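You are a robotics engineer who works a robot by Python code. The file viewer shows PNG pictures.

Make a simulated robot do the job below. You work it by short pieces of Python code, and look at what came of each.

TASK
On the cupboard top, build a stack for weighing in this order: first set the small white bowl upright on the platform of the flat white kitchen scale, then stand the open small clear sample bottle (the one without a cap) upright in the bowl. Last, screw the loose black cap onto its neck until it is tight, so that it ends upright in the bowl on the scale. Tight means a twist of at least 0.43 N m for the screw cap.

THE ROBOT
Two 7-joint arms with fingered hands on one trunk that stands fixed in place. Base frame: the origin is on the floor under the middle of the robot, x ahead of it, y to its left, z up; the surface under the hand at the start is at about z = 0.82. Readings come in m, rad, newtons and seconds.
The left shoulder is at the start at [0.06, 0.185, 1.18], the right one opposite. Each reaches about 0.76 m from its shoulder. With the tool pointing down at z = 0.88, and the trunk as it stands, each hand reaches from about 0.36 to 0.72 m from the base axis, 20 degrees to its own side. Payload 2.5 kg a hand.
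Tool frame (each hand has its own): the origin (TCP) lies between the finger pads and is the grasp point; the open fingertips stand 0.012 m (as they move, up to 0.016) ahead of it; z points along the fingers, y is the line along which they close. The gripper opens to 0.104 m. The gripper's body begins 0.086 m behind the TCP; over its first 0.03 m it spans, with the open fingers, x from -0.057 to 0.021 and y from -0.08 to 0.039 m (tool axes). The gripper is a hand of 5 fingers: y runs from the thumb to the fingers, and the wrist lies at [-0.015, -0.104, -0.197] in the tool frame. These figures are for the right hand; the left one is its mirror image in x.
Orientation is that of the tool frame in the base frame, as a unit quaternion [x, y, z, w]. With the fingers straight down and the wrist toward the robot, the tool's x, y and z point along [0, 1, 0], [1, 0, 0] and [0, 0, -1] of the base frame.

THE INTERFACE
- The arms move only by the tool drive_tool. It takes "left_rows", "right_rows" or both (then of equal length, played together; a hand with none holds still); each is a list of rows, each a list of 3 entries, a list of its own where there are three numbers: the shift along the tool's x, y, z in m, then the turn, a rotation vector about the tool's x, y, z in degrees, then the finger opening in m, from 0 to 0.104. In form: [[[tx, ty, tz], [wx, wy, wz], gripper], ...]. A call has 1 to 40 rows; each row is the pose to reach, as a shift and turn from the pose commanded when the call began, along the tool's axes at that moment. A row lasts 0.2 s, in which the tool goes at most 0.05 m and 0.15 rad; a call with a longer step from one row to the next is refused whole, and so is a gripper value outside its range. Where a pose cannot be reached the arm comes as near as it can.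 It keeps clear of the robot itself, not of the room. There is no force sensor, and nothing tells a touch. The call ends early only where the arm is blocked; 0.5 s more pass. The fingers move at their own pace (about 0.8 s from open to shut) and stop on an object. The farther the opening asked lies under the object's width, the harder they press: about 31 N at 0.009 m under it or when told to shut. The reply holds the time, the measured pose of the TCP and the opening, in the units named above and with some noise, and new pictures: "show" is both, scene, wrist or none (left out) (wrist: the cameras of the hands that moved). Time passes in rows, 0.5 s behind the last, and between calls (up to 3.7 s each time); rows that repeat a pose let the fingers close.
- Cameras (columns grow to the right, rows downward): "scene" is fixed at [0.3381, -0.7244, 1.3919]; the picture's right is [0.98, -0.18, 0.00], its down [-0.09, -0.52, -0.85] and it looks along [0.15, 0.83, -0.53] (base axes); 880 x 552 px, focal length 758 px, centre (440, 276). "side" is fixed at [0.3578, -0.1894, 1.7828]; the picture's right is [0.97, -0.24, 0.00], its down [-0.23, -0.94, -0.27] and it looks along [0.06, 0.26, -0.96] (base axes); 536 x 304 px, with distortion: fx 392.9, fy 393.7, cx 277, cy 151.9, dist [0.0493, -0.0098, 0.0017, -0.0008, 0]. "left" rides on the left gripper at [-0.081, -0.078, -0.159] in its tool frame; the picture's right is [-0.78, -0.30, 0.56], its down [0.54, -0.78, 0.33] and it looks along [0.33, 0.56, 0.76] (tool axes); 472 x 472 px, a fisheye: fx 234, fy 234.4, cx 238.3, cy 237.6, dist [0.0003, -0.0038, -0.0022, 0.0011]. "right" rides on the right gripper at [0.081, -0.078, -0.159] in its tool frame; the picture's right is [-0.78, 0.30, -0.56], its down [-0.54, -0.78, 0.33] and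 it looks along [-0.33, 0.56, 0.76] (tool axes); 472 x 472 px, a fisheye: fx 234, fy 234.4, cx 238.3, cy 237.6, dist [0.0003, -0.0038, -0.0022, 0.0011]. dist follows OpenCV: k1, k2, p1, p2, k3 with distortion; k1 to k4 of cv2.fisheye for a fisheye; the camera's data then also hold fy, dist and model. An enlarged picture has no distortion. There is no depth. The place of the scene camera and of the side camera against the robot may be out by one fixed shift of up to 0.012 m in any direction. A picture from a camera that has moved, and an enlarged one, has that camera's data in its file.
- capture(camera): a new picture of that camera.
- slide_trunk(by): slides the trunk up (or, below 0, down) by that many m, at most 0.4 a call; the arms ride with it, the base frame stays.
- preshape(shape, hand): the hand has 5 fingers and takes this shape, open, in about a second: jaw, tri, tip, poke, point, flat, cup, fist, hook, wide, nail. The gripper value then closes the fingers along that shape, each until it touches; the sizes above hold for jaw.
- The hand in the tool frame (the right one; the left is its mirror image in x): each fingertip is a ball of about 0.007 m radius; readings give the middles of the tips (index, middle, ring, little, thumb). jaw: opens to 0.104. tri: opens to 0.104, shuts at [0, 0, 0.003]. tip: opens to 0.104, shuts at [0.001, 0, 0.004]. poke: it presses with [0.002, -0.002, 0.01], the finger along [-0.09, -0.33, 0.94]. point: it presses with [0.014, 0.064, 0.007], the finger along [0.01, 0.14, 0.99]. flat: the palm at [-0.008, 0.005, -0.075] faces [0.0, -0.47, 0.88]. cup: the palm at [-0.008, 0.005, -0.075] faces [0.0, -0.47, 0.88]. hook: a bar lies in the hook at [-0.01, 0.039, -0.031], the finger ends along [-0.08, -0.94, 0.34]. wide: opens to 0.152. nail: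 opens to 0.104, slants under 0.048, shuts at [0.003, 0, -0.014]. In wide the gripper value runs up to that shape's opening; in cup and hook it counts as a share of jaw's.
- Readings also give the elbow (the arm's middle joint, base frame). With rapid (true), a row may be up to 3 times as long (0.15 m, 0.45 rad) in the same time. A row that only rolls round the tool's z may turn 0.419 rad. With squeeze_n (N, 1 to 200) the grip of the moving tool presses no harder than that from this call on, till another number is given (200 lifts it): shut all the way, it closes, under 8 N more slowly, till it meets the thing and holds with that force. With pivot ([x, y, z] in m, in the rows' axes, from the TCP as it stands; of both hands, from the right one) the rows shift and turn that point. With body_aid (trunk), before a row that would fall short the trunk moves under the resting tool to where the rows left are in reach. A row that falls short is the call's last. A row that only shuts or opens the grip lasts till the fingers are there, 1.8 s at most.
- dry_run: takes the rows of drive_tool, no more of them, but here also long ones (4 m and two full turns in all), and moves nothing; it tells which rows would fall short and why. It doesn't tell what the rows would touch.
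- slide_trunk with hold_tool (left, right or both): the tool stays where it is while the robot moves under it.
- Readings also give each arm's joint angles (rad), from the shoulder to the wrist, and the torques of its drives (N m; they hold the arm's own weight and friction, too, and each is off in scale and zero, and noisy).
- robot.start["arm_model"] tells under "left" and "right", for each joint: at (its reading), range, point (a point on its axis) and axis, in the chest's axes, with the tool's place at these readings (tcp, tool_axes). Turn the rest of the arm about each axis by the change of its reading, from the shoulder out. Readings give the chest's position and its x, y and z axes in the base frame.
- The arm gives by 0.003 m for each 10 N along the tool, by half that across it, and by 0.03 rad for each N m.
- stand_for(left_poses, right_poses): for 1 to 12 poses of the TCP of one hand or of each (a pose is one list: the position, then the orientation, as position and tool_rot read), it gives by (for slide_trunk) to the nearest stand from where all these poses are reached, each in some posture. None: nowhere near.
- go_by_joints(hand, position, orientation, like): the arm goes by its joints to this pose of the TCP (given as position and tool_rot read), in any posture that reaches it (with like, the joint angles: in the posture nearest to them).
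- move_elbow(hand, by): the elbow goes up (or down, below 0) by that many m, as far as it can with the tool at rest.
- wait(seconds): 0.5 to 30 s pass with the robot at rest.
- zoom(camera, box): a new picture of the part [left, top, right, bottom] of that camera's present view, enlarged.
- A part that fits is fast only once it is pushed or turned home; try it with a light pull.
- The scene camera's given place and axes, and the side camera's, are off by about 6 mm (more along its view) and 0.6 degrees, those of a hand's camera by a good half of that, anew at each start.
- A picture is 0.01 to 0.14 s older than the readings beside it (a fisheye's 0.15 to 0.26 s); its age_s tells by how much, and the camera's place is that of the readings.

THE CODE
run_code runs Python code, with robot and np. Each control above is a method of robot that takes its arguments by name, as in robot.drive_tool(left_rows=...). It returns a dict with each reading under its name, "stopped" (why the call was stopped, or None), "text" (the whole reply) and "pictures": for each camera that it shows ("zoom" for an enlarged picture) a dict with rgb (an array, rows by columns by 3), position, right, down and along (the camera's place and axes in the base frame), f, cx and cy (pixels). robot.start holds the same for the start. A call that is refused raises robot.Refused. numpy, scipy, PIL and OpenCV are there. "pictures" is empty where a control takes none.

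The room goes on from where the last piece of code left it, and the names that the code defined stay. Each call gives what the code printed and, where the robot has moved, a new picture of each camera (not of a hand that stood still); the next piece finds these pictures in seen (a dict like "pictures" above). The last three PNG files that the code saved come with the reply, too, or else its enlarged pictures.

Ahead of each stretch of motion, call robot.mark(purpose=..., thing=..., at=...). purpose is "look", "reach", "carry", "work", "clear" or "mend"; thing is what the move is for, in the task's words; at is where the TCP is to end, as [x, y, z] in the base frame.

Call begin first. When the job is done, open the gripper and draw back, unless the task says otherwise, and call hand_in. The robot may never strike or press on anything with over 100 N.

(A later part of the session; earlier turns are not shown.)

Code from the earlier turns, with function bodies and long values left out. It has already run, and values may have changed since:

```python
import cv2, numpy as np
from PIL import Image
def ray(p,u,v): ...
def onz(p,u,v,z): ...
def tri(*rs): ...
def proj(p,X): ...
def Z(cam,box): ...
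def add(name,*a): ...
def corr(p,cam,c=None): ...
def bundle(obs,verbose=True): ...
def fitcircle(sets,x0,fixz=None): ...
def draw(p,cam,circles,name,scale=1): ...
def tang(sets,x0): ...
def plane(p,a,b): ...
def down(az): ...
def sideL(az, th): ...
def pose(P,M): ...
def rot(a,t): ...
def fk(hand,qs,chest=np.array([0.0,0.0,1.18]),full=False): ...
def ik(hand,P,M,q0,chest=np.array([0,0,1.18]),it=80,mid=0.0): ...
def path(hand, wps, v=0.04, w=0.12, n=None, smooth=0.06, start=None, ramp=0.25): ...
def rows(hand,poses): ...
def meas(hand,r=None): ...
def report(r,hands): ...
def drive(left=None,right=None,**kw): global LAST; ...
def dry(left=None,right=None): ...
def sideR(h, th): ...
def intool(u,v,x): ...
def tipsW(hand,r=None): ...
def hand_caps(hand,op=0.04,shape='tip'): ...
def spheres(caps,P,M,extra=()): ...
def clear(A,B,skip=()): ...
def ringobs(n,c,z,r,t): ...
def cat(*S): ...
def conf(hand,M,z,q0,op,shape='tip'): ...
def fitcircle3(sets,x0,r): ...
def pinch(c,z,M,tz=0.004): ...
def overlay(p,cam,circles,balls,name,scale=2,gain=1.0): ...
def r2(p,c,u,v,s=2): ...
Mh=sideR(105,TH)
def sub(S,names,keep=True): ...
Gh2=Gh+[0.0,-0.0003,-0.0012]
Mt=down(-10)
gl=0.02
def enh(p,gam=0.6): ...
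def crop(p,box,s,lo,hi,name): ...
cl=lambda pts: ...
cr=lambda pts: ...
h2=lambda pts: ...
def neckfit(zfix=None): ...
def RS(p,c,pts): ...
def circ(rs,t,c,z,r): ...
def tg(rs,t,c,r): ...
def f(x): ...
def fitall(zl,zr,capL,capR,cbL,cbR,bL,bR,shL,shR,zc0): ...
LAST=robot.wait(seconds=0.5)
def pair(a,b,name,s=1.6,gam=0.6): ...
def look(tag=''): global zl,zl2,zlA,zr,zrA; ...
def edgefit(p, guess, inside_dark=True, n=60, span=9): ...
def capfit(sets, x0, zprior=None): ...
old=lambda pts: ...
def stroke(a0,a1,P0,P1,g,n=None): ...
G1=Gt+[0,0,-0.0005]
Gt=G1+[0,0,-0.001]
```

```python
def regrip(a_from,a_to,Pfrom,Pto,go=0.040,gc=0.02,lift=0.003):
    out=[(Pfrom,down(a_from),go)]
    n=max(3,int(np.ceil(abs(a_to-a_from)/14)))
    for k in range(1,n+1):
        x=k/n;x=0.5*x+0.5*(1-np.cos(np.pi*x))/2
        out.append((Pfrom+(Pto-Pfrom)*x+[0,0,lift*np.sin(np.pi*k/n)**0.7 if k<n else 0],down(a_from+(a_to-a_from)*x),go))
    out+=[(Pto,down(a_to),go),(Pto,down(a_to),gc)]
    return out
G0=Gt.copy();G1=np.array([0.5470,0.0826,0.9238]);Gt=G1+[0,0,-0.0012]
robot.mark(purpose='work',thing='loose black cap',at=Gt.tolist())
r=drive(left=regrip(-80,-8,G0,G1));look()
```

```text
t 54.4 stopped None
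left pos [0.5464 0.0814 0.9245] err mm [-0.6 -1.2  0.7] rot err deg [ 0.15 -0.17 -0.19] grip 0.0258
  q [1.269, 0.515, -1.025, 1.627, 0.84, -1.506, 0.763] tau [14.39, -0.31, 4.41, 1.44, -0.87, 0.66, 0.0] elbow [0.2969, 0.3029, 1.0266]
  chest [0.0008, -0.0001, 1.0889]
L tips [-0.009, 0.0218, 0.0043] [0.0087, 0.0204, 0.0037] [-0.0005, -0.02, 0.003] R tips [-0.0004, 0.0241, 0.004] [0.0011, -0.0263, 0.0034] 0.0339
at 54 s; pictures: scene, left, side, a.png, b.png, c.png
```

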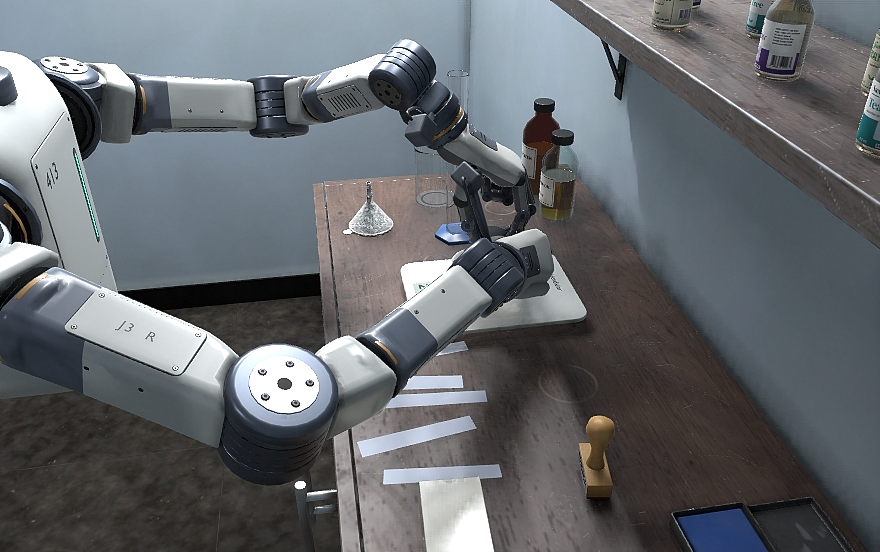

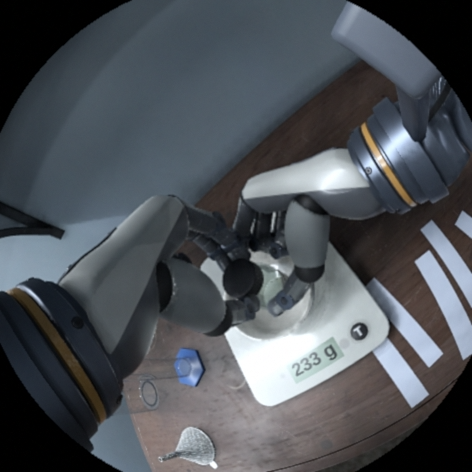

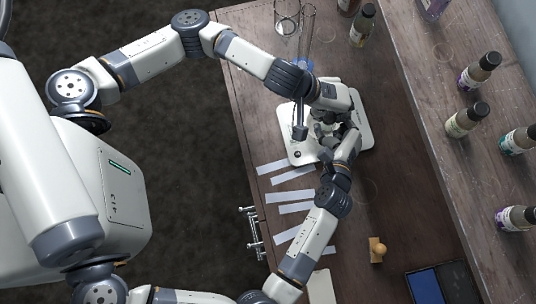

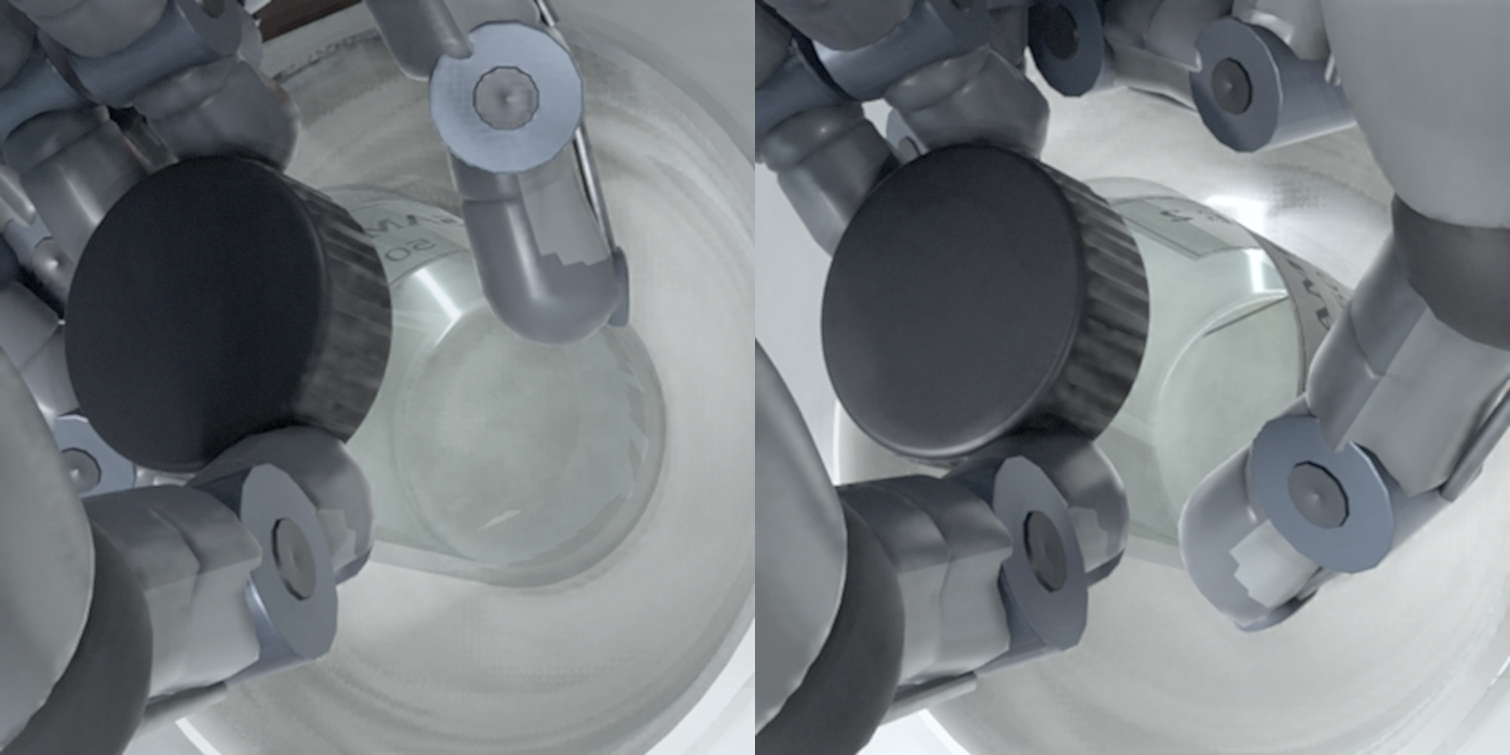

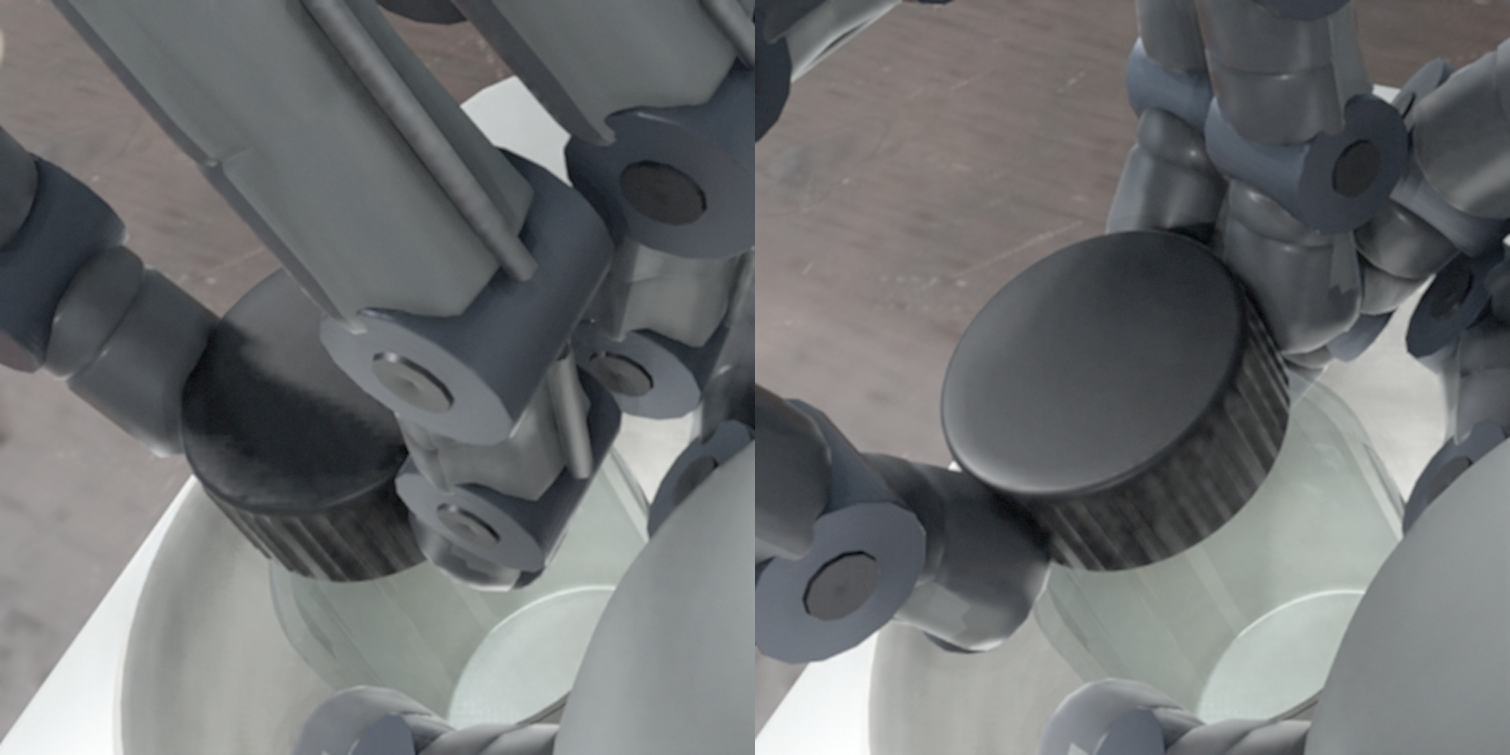

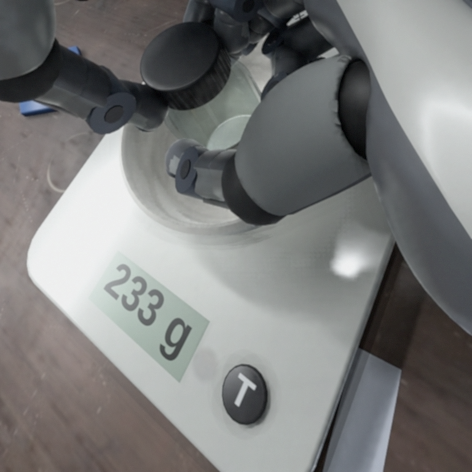

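```python
robot.mark(purpose='work',thing='loose black cap',at=Gt.tolist())
r=drive(left=stroke(-8,-82,G1,Gt,gl));look()
```

```text
t 56.2 stopped None
left pos [0.547  0.0825 0.9229] err mm [ 0.  -0.1  0.3] rot err deg [-0.43 -0.38  0.15] grip 0.0254
  q [1.337, 0.394, -0.888, 0.981, 1.576, -1.529, -0.93] tau [14.29, -0.95, 3.32, 3.0, 0.6, 0.14, 0.06] elbow [0.3072, 0.2746, 1.0415]
  chest [0.0007, -0.0001, 1.0889]
L tips [-0.009, 0.0218, 0.0043] [0.0104, 0.0204, 0.004] [-0.0005, -0.02, 0.003] R tips [-0.0001, 0.0225, 0.0044] [0.0011, -0.0263, 0.0034] 0.0339
at 56 s; pictures: scene, left, side, a.png, b.png, c.png
```

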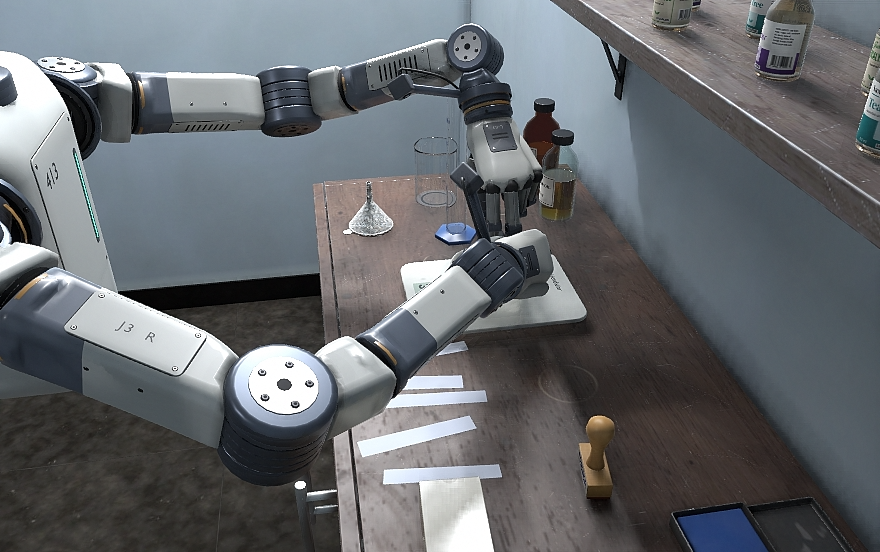

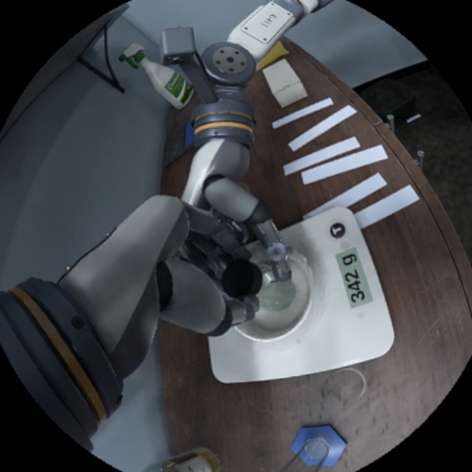

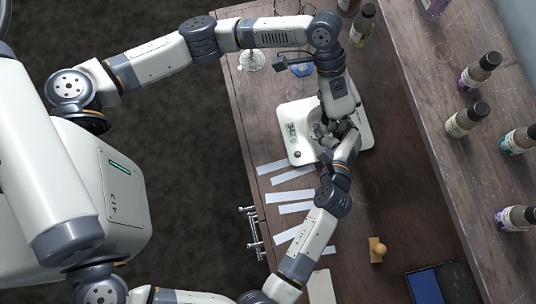

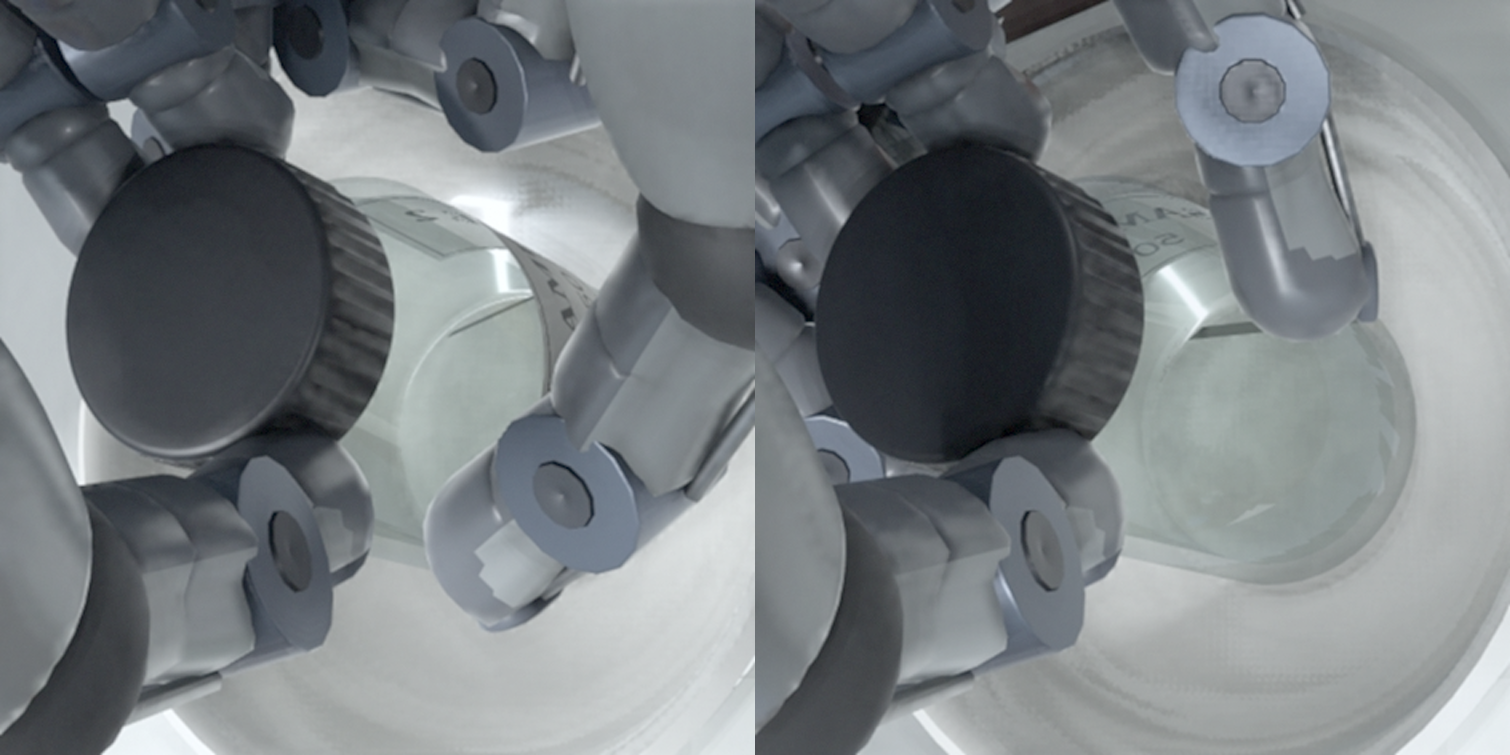

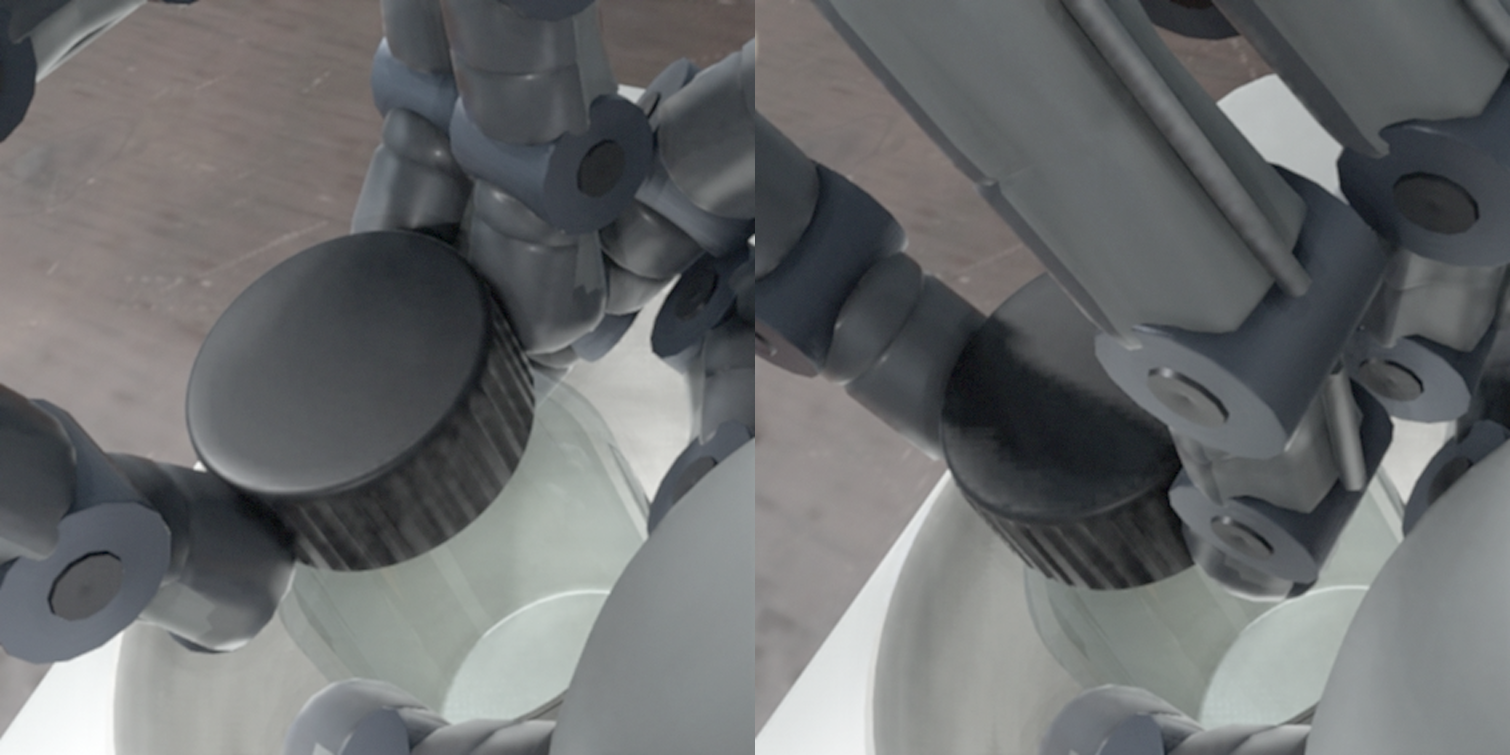

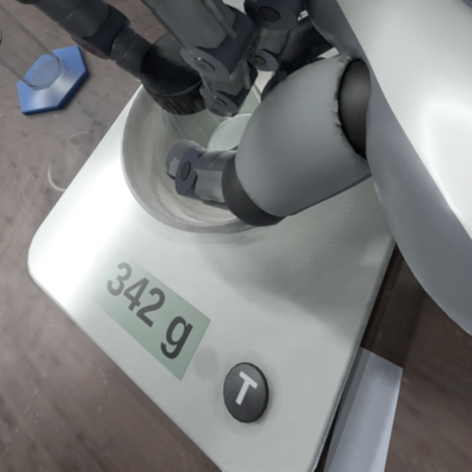

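```python
G0=Gt.copy();G1=np.array([0.5467,0.0826,0.9229]);Gt=G1+[0,0,-0.0012]
robot.mark(purpose='work',thing='loose black cap',at=Gt.tolist())
r=drive(left=regrip(-82,-8,G0,G1)+stroke(-8,-82,G1,Gt,gl));look()
```

```text
t 61.4 stopped None
left pos [0.547  0.0825 0.9218] err mm [ 0.3 -0.1  0.1] rot err deg [-0.44 -0.26 -0.32] grip 0.0275
  q [1.333, 0.396, -0.897, 0.979, 1.583, -1.524, -0.941] tau [15.86, -0.77, 3.84, 2.28, 0.62, -0.17, 0.01] elbow [0.3106, 0.2771, 1.0433]
  chest [0.0004, 0.0002, 1.0944]
L tips [-0.0096, 0.0205, 0.0027] [0.0084, 0.0196, 0.0041] [0.0009, -0.0215, 0.0031] R tips [-0.0001, 0.0225, 0.0044] [-0.0003, -0.0273, 0.0027] 0.0337
at 61 s; pictures: scene, side, a.png, b.png, c.png
```

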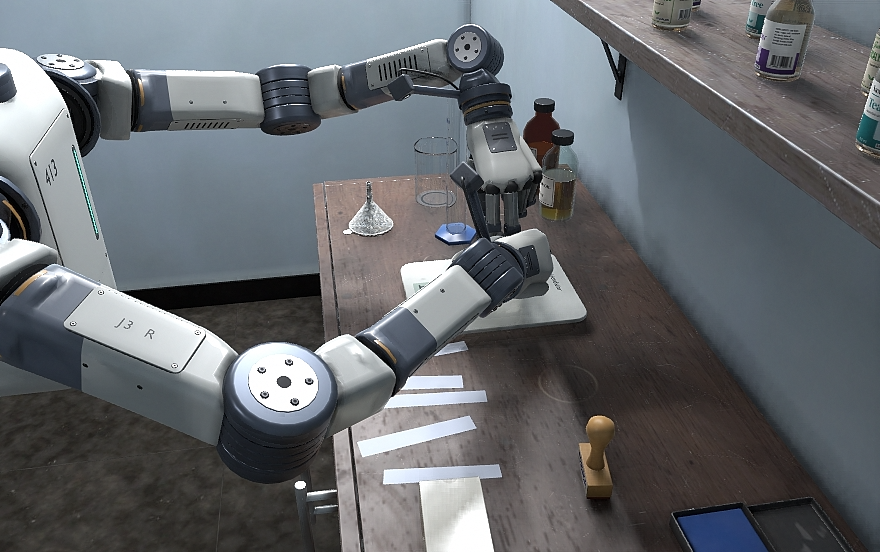

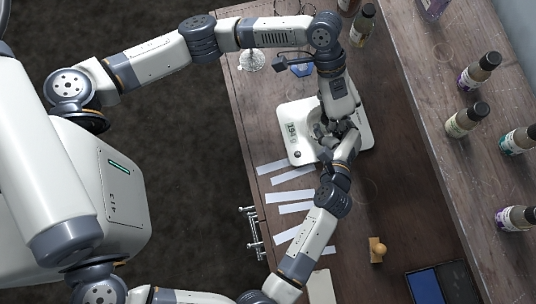

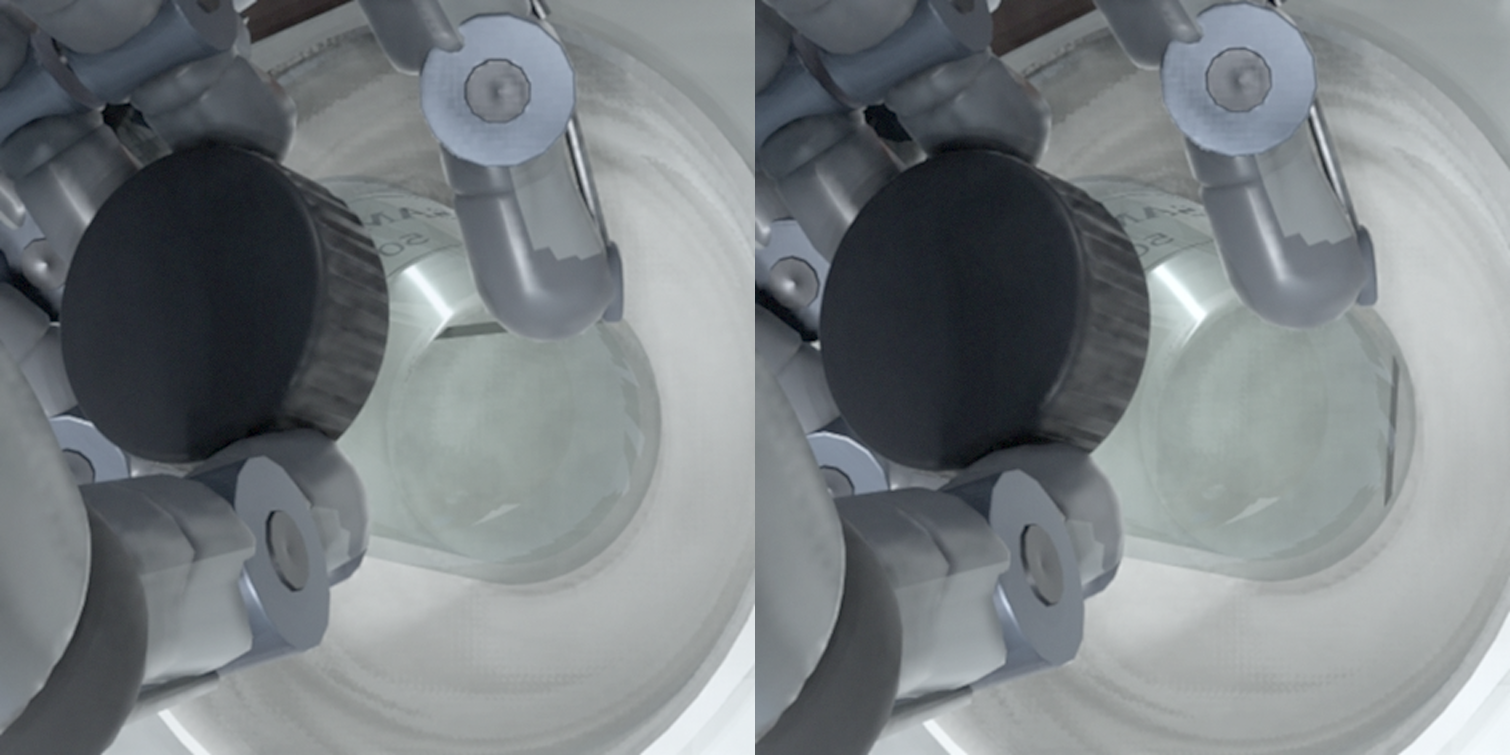

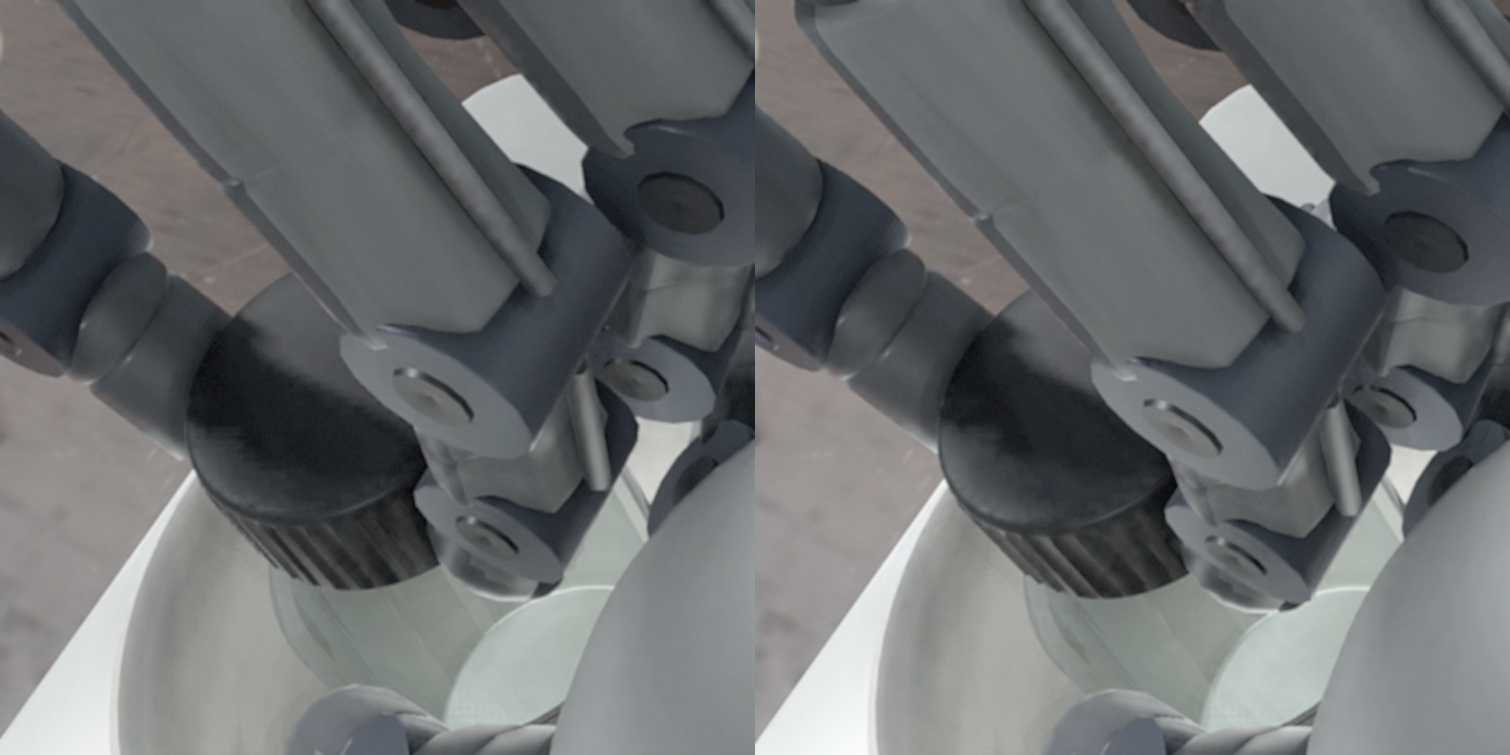

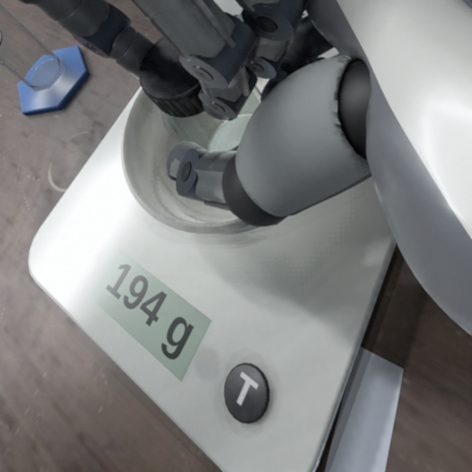

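```python
G0=Gt.copy();G1=np.array([0.5467,0.0826,0.9220]);Gt=G1+[0,0,-0.0015]
robot.mark(purpose='work',thing='loose black cap',at=Gt.tolist())
r=drive(left=regrip(-82,-8,G0,G1))
zl=Z('left',[215,245,305,325]);zr=Z('right',[175,210,275,300])
gr=0.026
pl=[(G1+[0,0,-0.0008],down(-8),0.016)]+stroke(-8,-48,G1+[0,0,-0.0008],Gt,0.016,n=5)
r=drive(left=pl,right=[(Gh2,Mh,gr)]*len(pl),squeeze_n=20);look()
```

```text
t 64.9 stopped None
left pos [0.5463 0.0814 0.9235] err mm [-0.4 -1.2  1.5] rot err deg [-0.01 -0.16 -0.03] grip 0.029
  q [1.29, 0.531, -1.068, 1.632, 0.859, -1.484, 0.789] tau [13.67, -0.08, 4.41, 1.74, -0.56, 0.51, 0.03] elbow [0.2929, 0.306, 1.0297]
  chest [-0.0001, -0.0001, 1.09]
t 66.6 stopped None
left pos [0.547  0.0819 0.9227] err mm [ 0.3 -0.7  2.2] rot err deg [-0.32 -0.12 -0.06] grip 0.0241
  q [1.271, 0.564, -0.972, 1.41, 1.316, -1.295, -0.129] tau [11.77, 0.04, 3.39, 2.15, 0.09, 0.26, -0.03] elbow [0.2899, 0.3174, 1.0288]
right pos [0.5465 0.0819 0.8927] err mm [-1.2  1.6 -0.7] rot err deg [-0.11  0.03 -0.09] grip 0.0321
  q [1.171, 0.445, -1.288, 1.285, -1.375, 0.536, -2.581] tau [15.67, 0.18, 7.66, 2.13, 0.21, -1.36, -0.01] elbow [0.2929, -0.2848, 0.9985]
  chest [-0.0003, -0.0001, 1.09]
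L tips [-0.0096, 0.0199, 0.004] [0.0096, 0.018, 0.0034] [-0.0034, -0.0202, 0.0035] R tips [0.0011, 0.0219, 0.004] [0.0014, -0.026, 0.0031] 0.0321
at 67 s; pictures: scene, left, side, a.png, b.png, c.png
```

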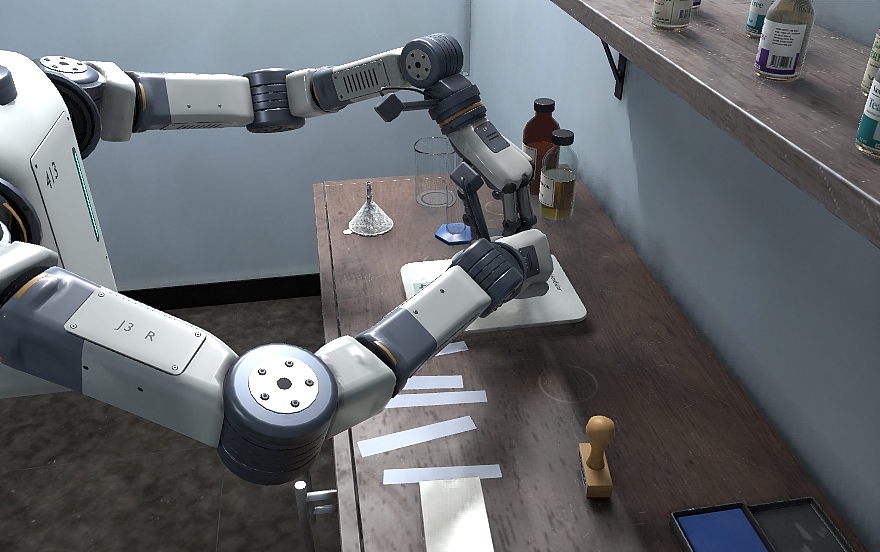

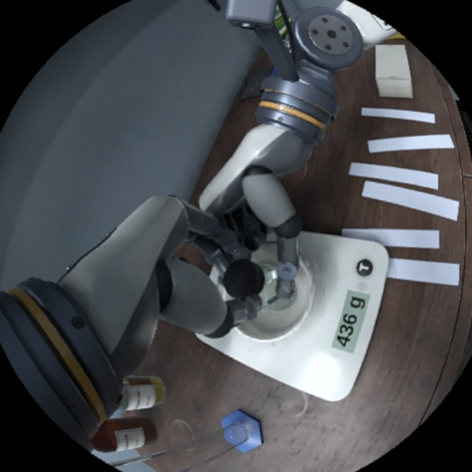

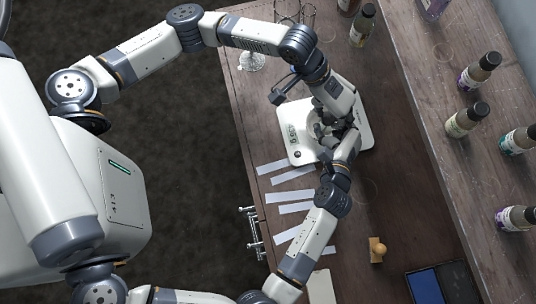

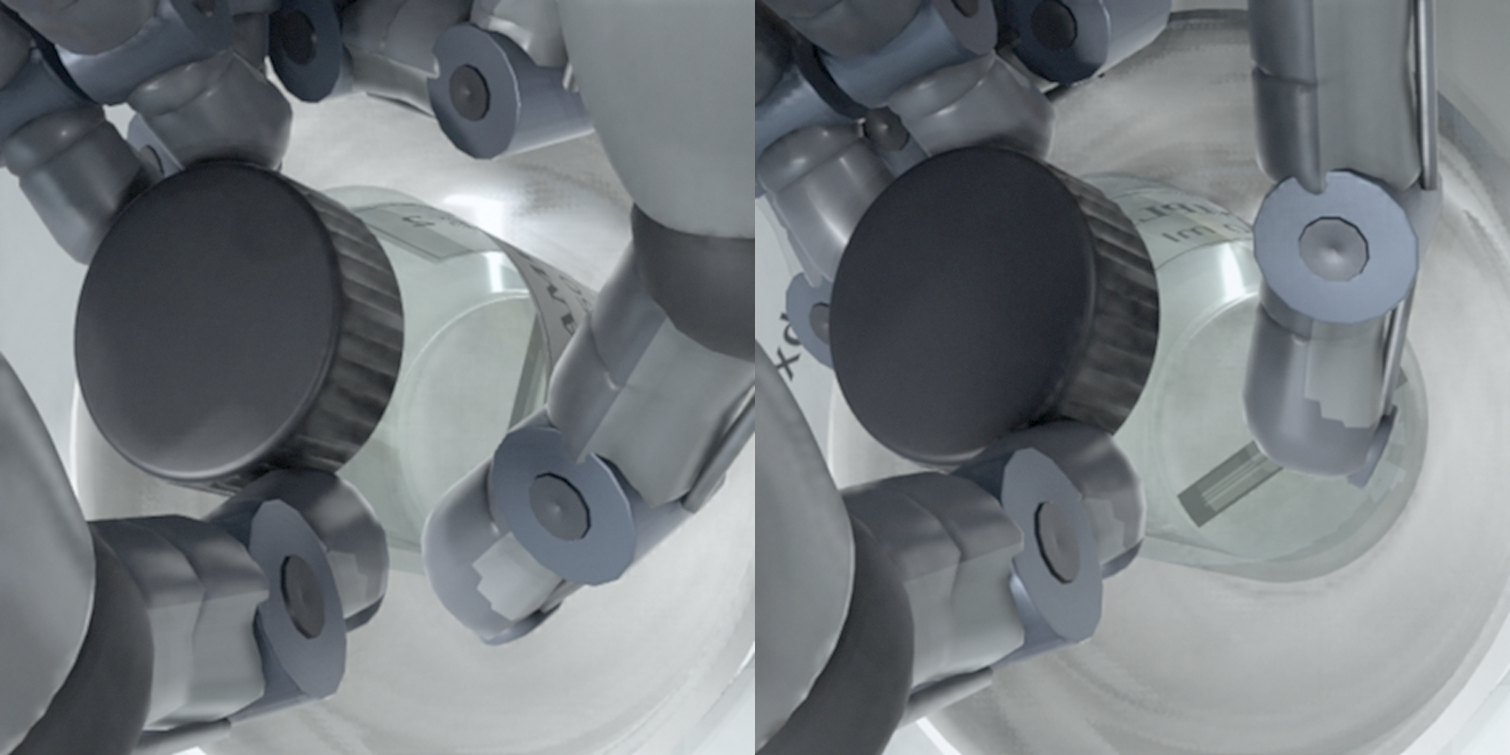

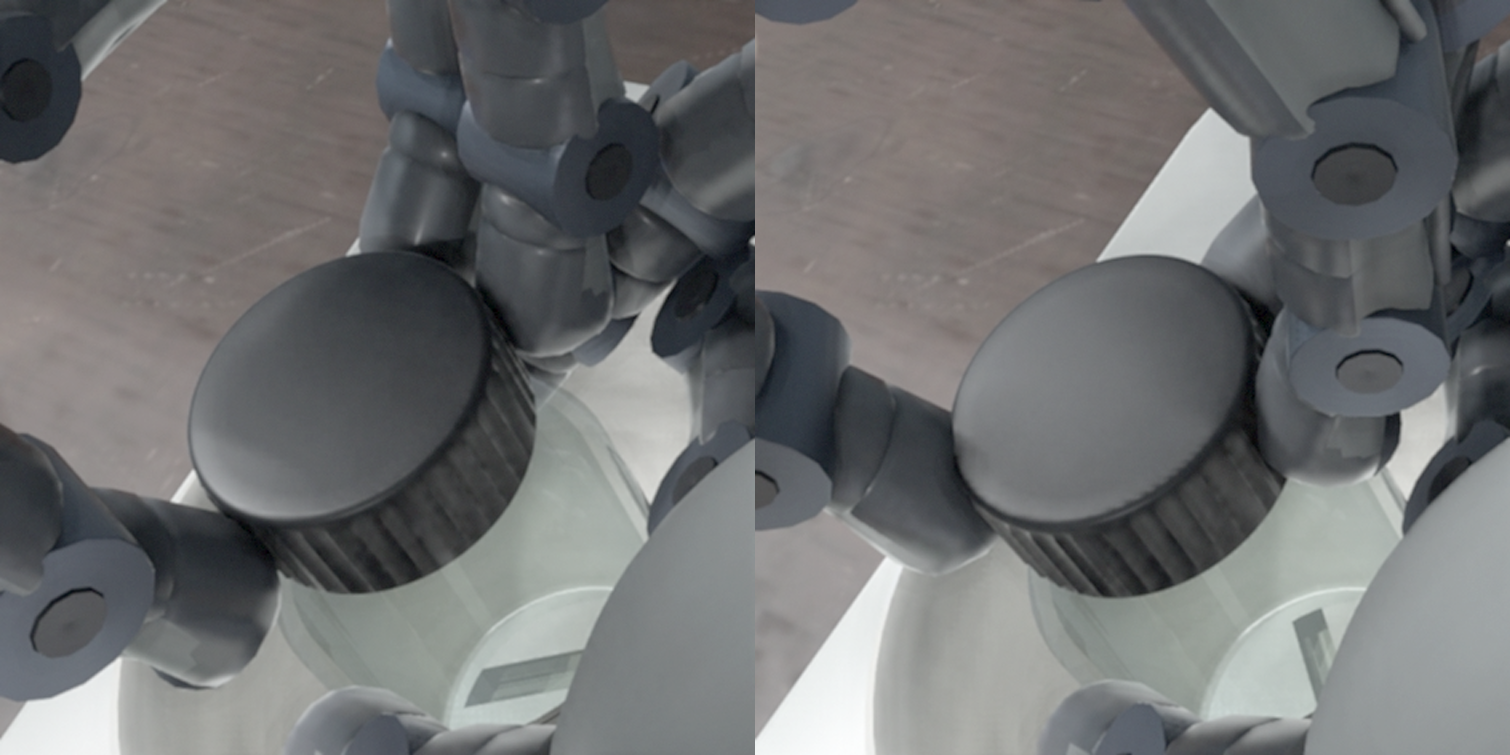

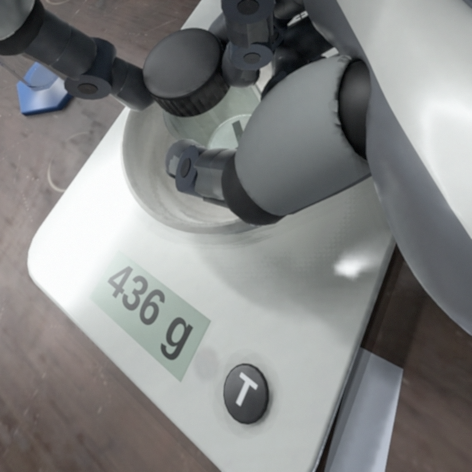

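```python
G1=Gt.copy();Gt=G1+[0,0,-0.0004]
robot.mark(purpose='work',thing='loose black cap',at=Gt.tolist())
pl=stroke(-48,-82,G1,Gt,0.016,n=5)
r=drive(left=pl);look();print(LAST['right_joint torques'])
```

```text
t 68.1 stopped None
left pos [0.5465 0.0799 0.9225] err mm [-0.2 -2.7  2.4] rot err deg [-0.68 -0.16  0.6 ] grip 0.0237
  q [1.344, 0.401, -0.92, 0.983, 1.6, -1.506, -0.923] tau [13.88, -0.1, 2.79, 1.86, 0.22, -0.65, -0.27] elbow [0.3098, 0.2766, 1.0439]
  chest [-0.0002, -0.0001, 1.09]
L tips [-0.0087, 0.0204, 0.0038] [0.0101, 0.0169, 0.0028] [-0.006, -0.0194, 0.0033] R tips [-0.001, 0.0208, 0.0024] [0.0029, -0.0279, 0.0033] 0.032
[16.86, 1.53, 8.77, 0.99, 0.1, -1.81, -0.06]
at 68 s; pictures: scene, left, side, a.png, b.png, c.png
```

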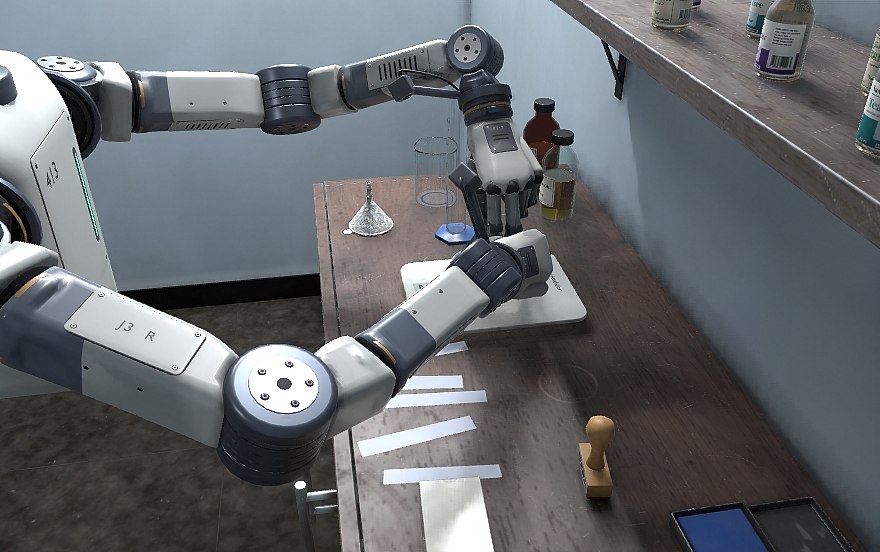

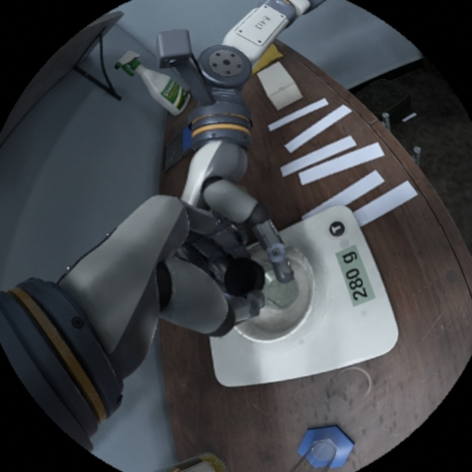

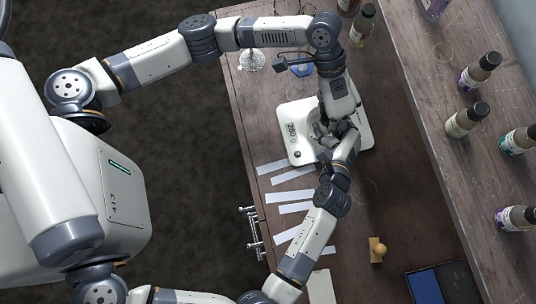

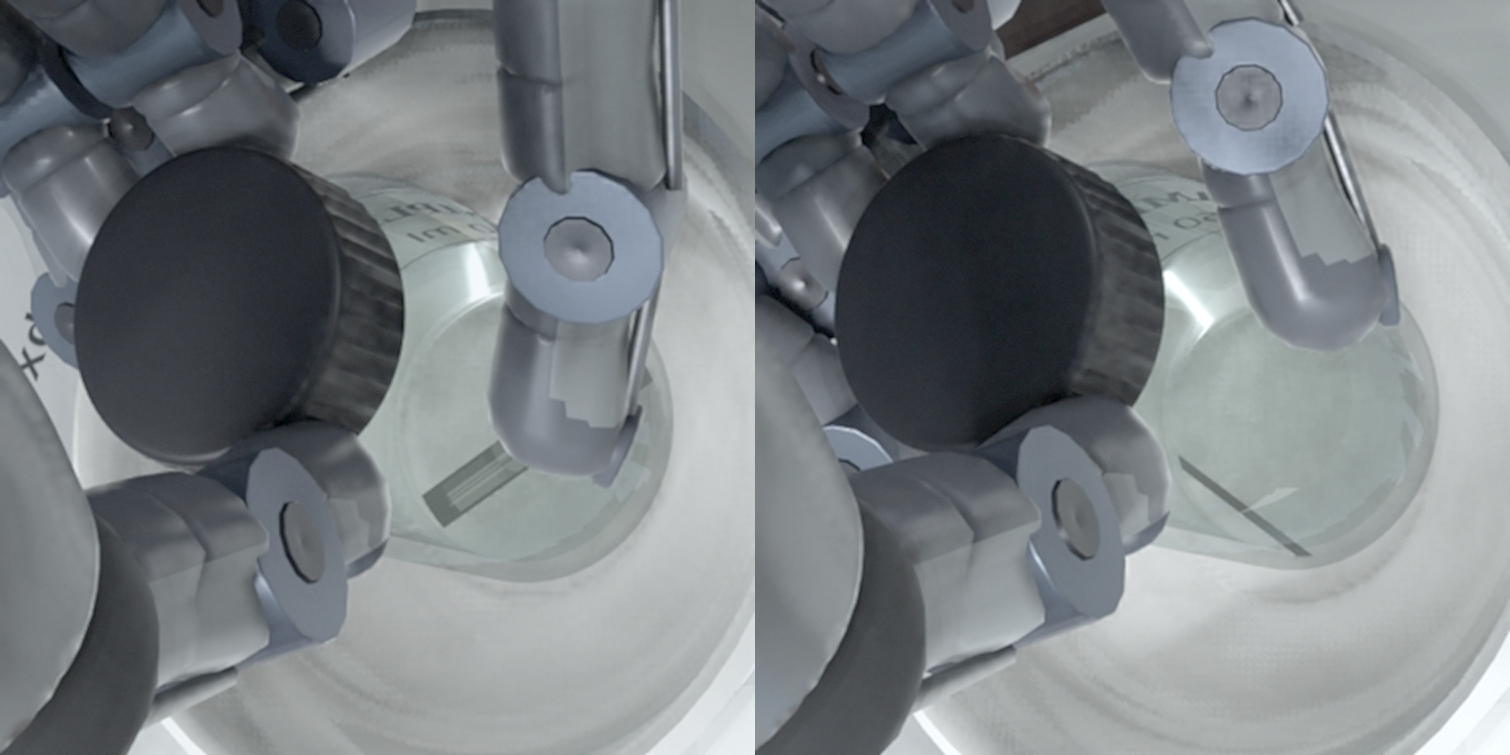

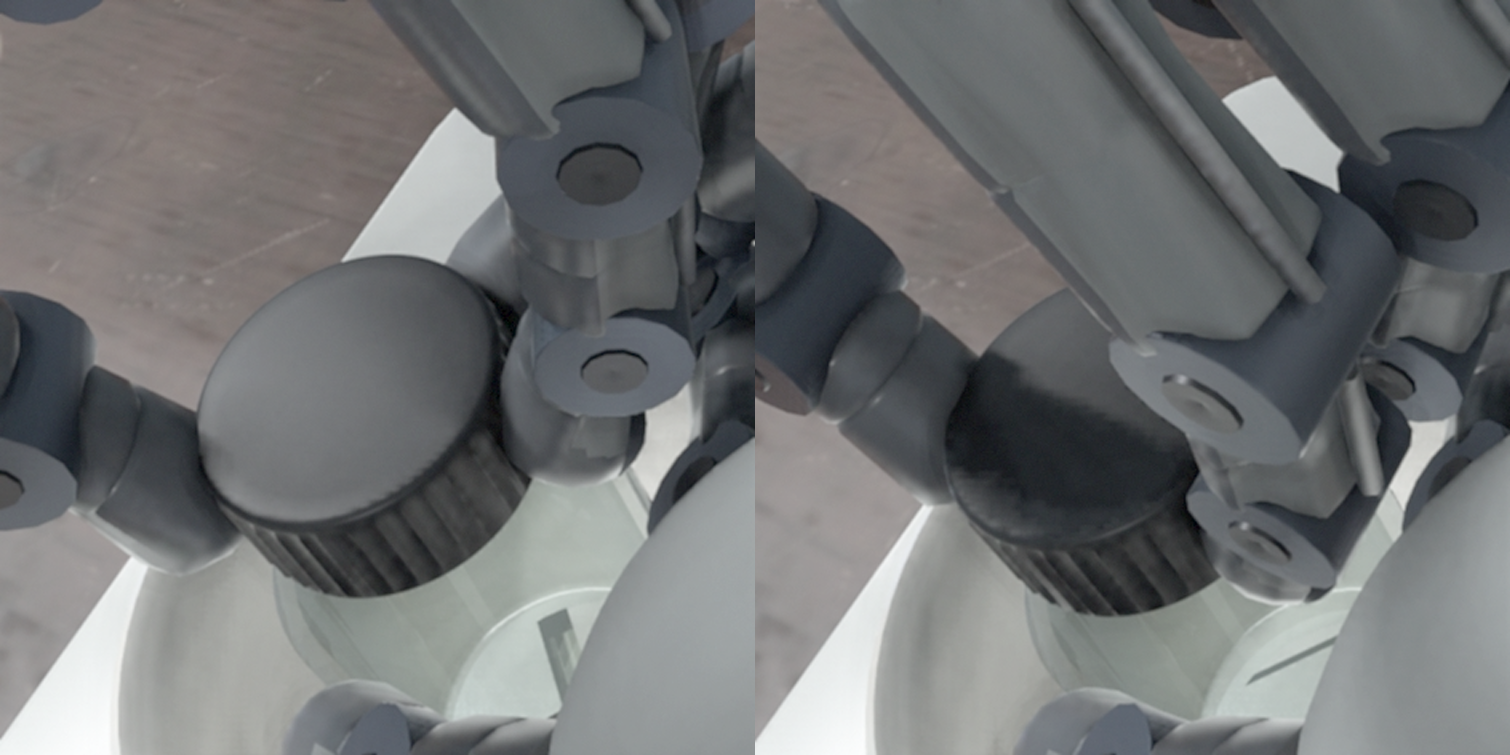

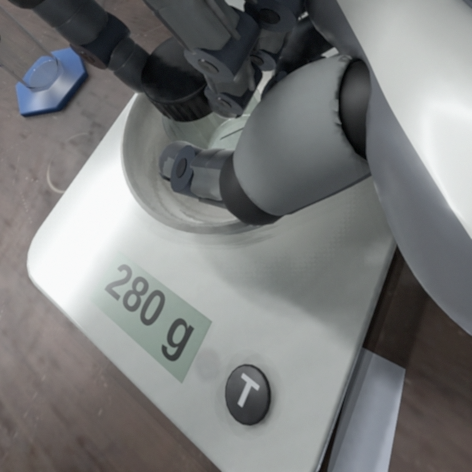

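```python
def Jat(hand,q,X,ch):
    p,m,pts,axs=fk(hand,q,ch,True);return np.r_[np.cross(axs,X-pts).T,axs.T]
baseL=np.array([14.9,-0.63,3.5,2.45,0.45,0.02,0.03]);baseR=np.array([14.8,-0.5,7.4,2.0,0.26,-1.06,-0.07])
sg=np.array([0.9,0.6,0.5,0.45,0.2,0.15,0.04])
def twist(r,bL,bR=baseR,tL=None,tR=None):
    ch=np.array(r['chest position']);X=np.array([0.5467,0.0822,0.91])
    JL=Jat('left',r['left_joint angles'],X,ch);JR=Jat('right',r['right_joint angles'],X,ch)
    dL=(np.array(r['left_joint torques']) if tL is None else tL)-bL;dR=(np.array(r['right_joint torques']) if tR is None else tR)-bR
    def solve(A,b):
        C=np.linalg.inv(A.T@A);x=C@A.T@b;return x,np.sqrt(np.diag(C))
    pr=np.diag(1/np.array([8,8,8,0.25,0.25,2]))
    for n,J,d in(('L',JL,dL),('R',JR,dR)):
        x,sd_=solve(np.r_[J.T/sg[:,None],pr],np.r_[d/sg,np.zeros(6)]);print(n,x.round(2),'sd',sd_.round(2))
    A=np.zeros((14+6+6,12));A[:7,:6]=JL.T/sg[:,None];A[7:14,6:]=JR.T/sg[:,None]
    A[14:20,:6]=A[14:20,6:]=np.diag(1/np.array([1,1,2,0.07,0.07,0.02]));A[20:,:6]=pr
    x,sd_=solve(A,np.r_[dL/sg,dR/sg,np.zeros(12)]);print('both',x[:6].round(2),'sd',sd_[:6].round(2))
twist(LAST,baseL);report(LAST,['right'])
zsd=Z('side',[295,95,365,155]);Image.fromarray(cv2.resize(enh(zsd,0.7)['rgb'],None,fx=2.5,fy=2.5,interpolation=cv2.INTER_CUBIC)).save('c.png')
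zx=Z('right',[190,170,320,300]);Image.fromarray(cv2.resize(enh(zx,0.6)['rgb'],None,fx=2,fy=2,interpolation=cv2.INTER_CUBIC)).save('b.png')
zx=Z('left',[165,195,265,305]);Image.fromarray(cv2.resize(enh(zx,0.5)['rgb'],None,fx=2,fy=2,interpolation=cv2.INTER_CUBIC)).save('a.png')
```

```text
L [-0.71  2.06 -1.86 -0.05  0.05 -0.39] sd [1.27 0.93 1.3  0.2  0.24 0.14]
R [ 2.53 -2.99  2.46 -0.02 -0.1   0.05] sd [2.41 1.56 1.13 0.22 0.18 0.48]
both [-1.52  2.59 -1.78 -0.12 -0.02 -0.36] sd [0.66 0.8  1.03 0.17 0.08 0.07]
t 68.1 stopped None
right pos [0.5455 0.0826 0.8919] err mm [-2.2  2.3 -1.5] rot err deg [-0.17 -0.04 -0.48] grip 0.032
  q [1.173, 0.449, -1.295, 1.293, -1.389, 0.524, -2.566] tau [16.86, 1.53, 8.77, 0.99, 0.1, -1.81, -0.06] elbow [0.295, -0.2839, 0.9975]
  chest [-0.0002, -0.0001, 1.09]
at 68 s; pictures: c.png, b.png, a.png
```

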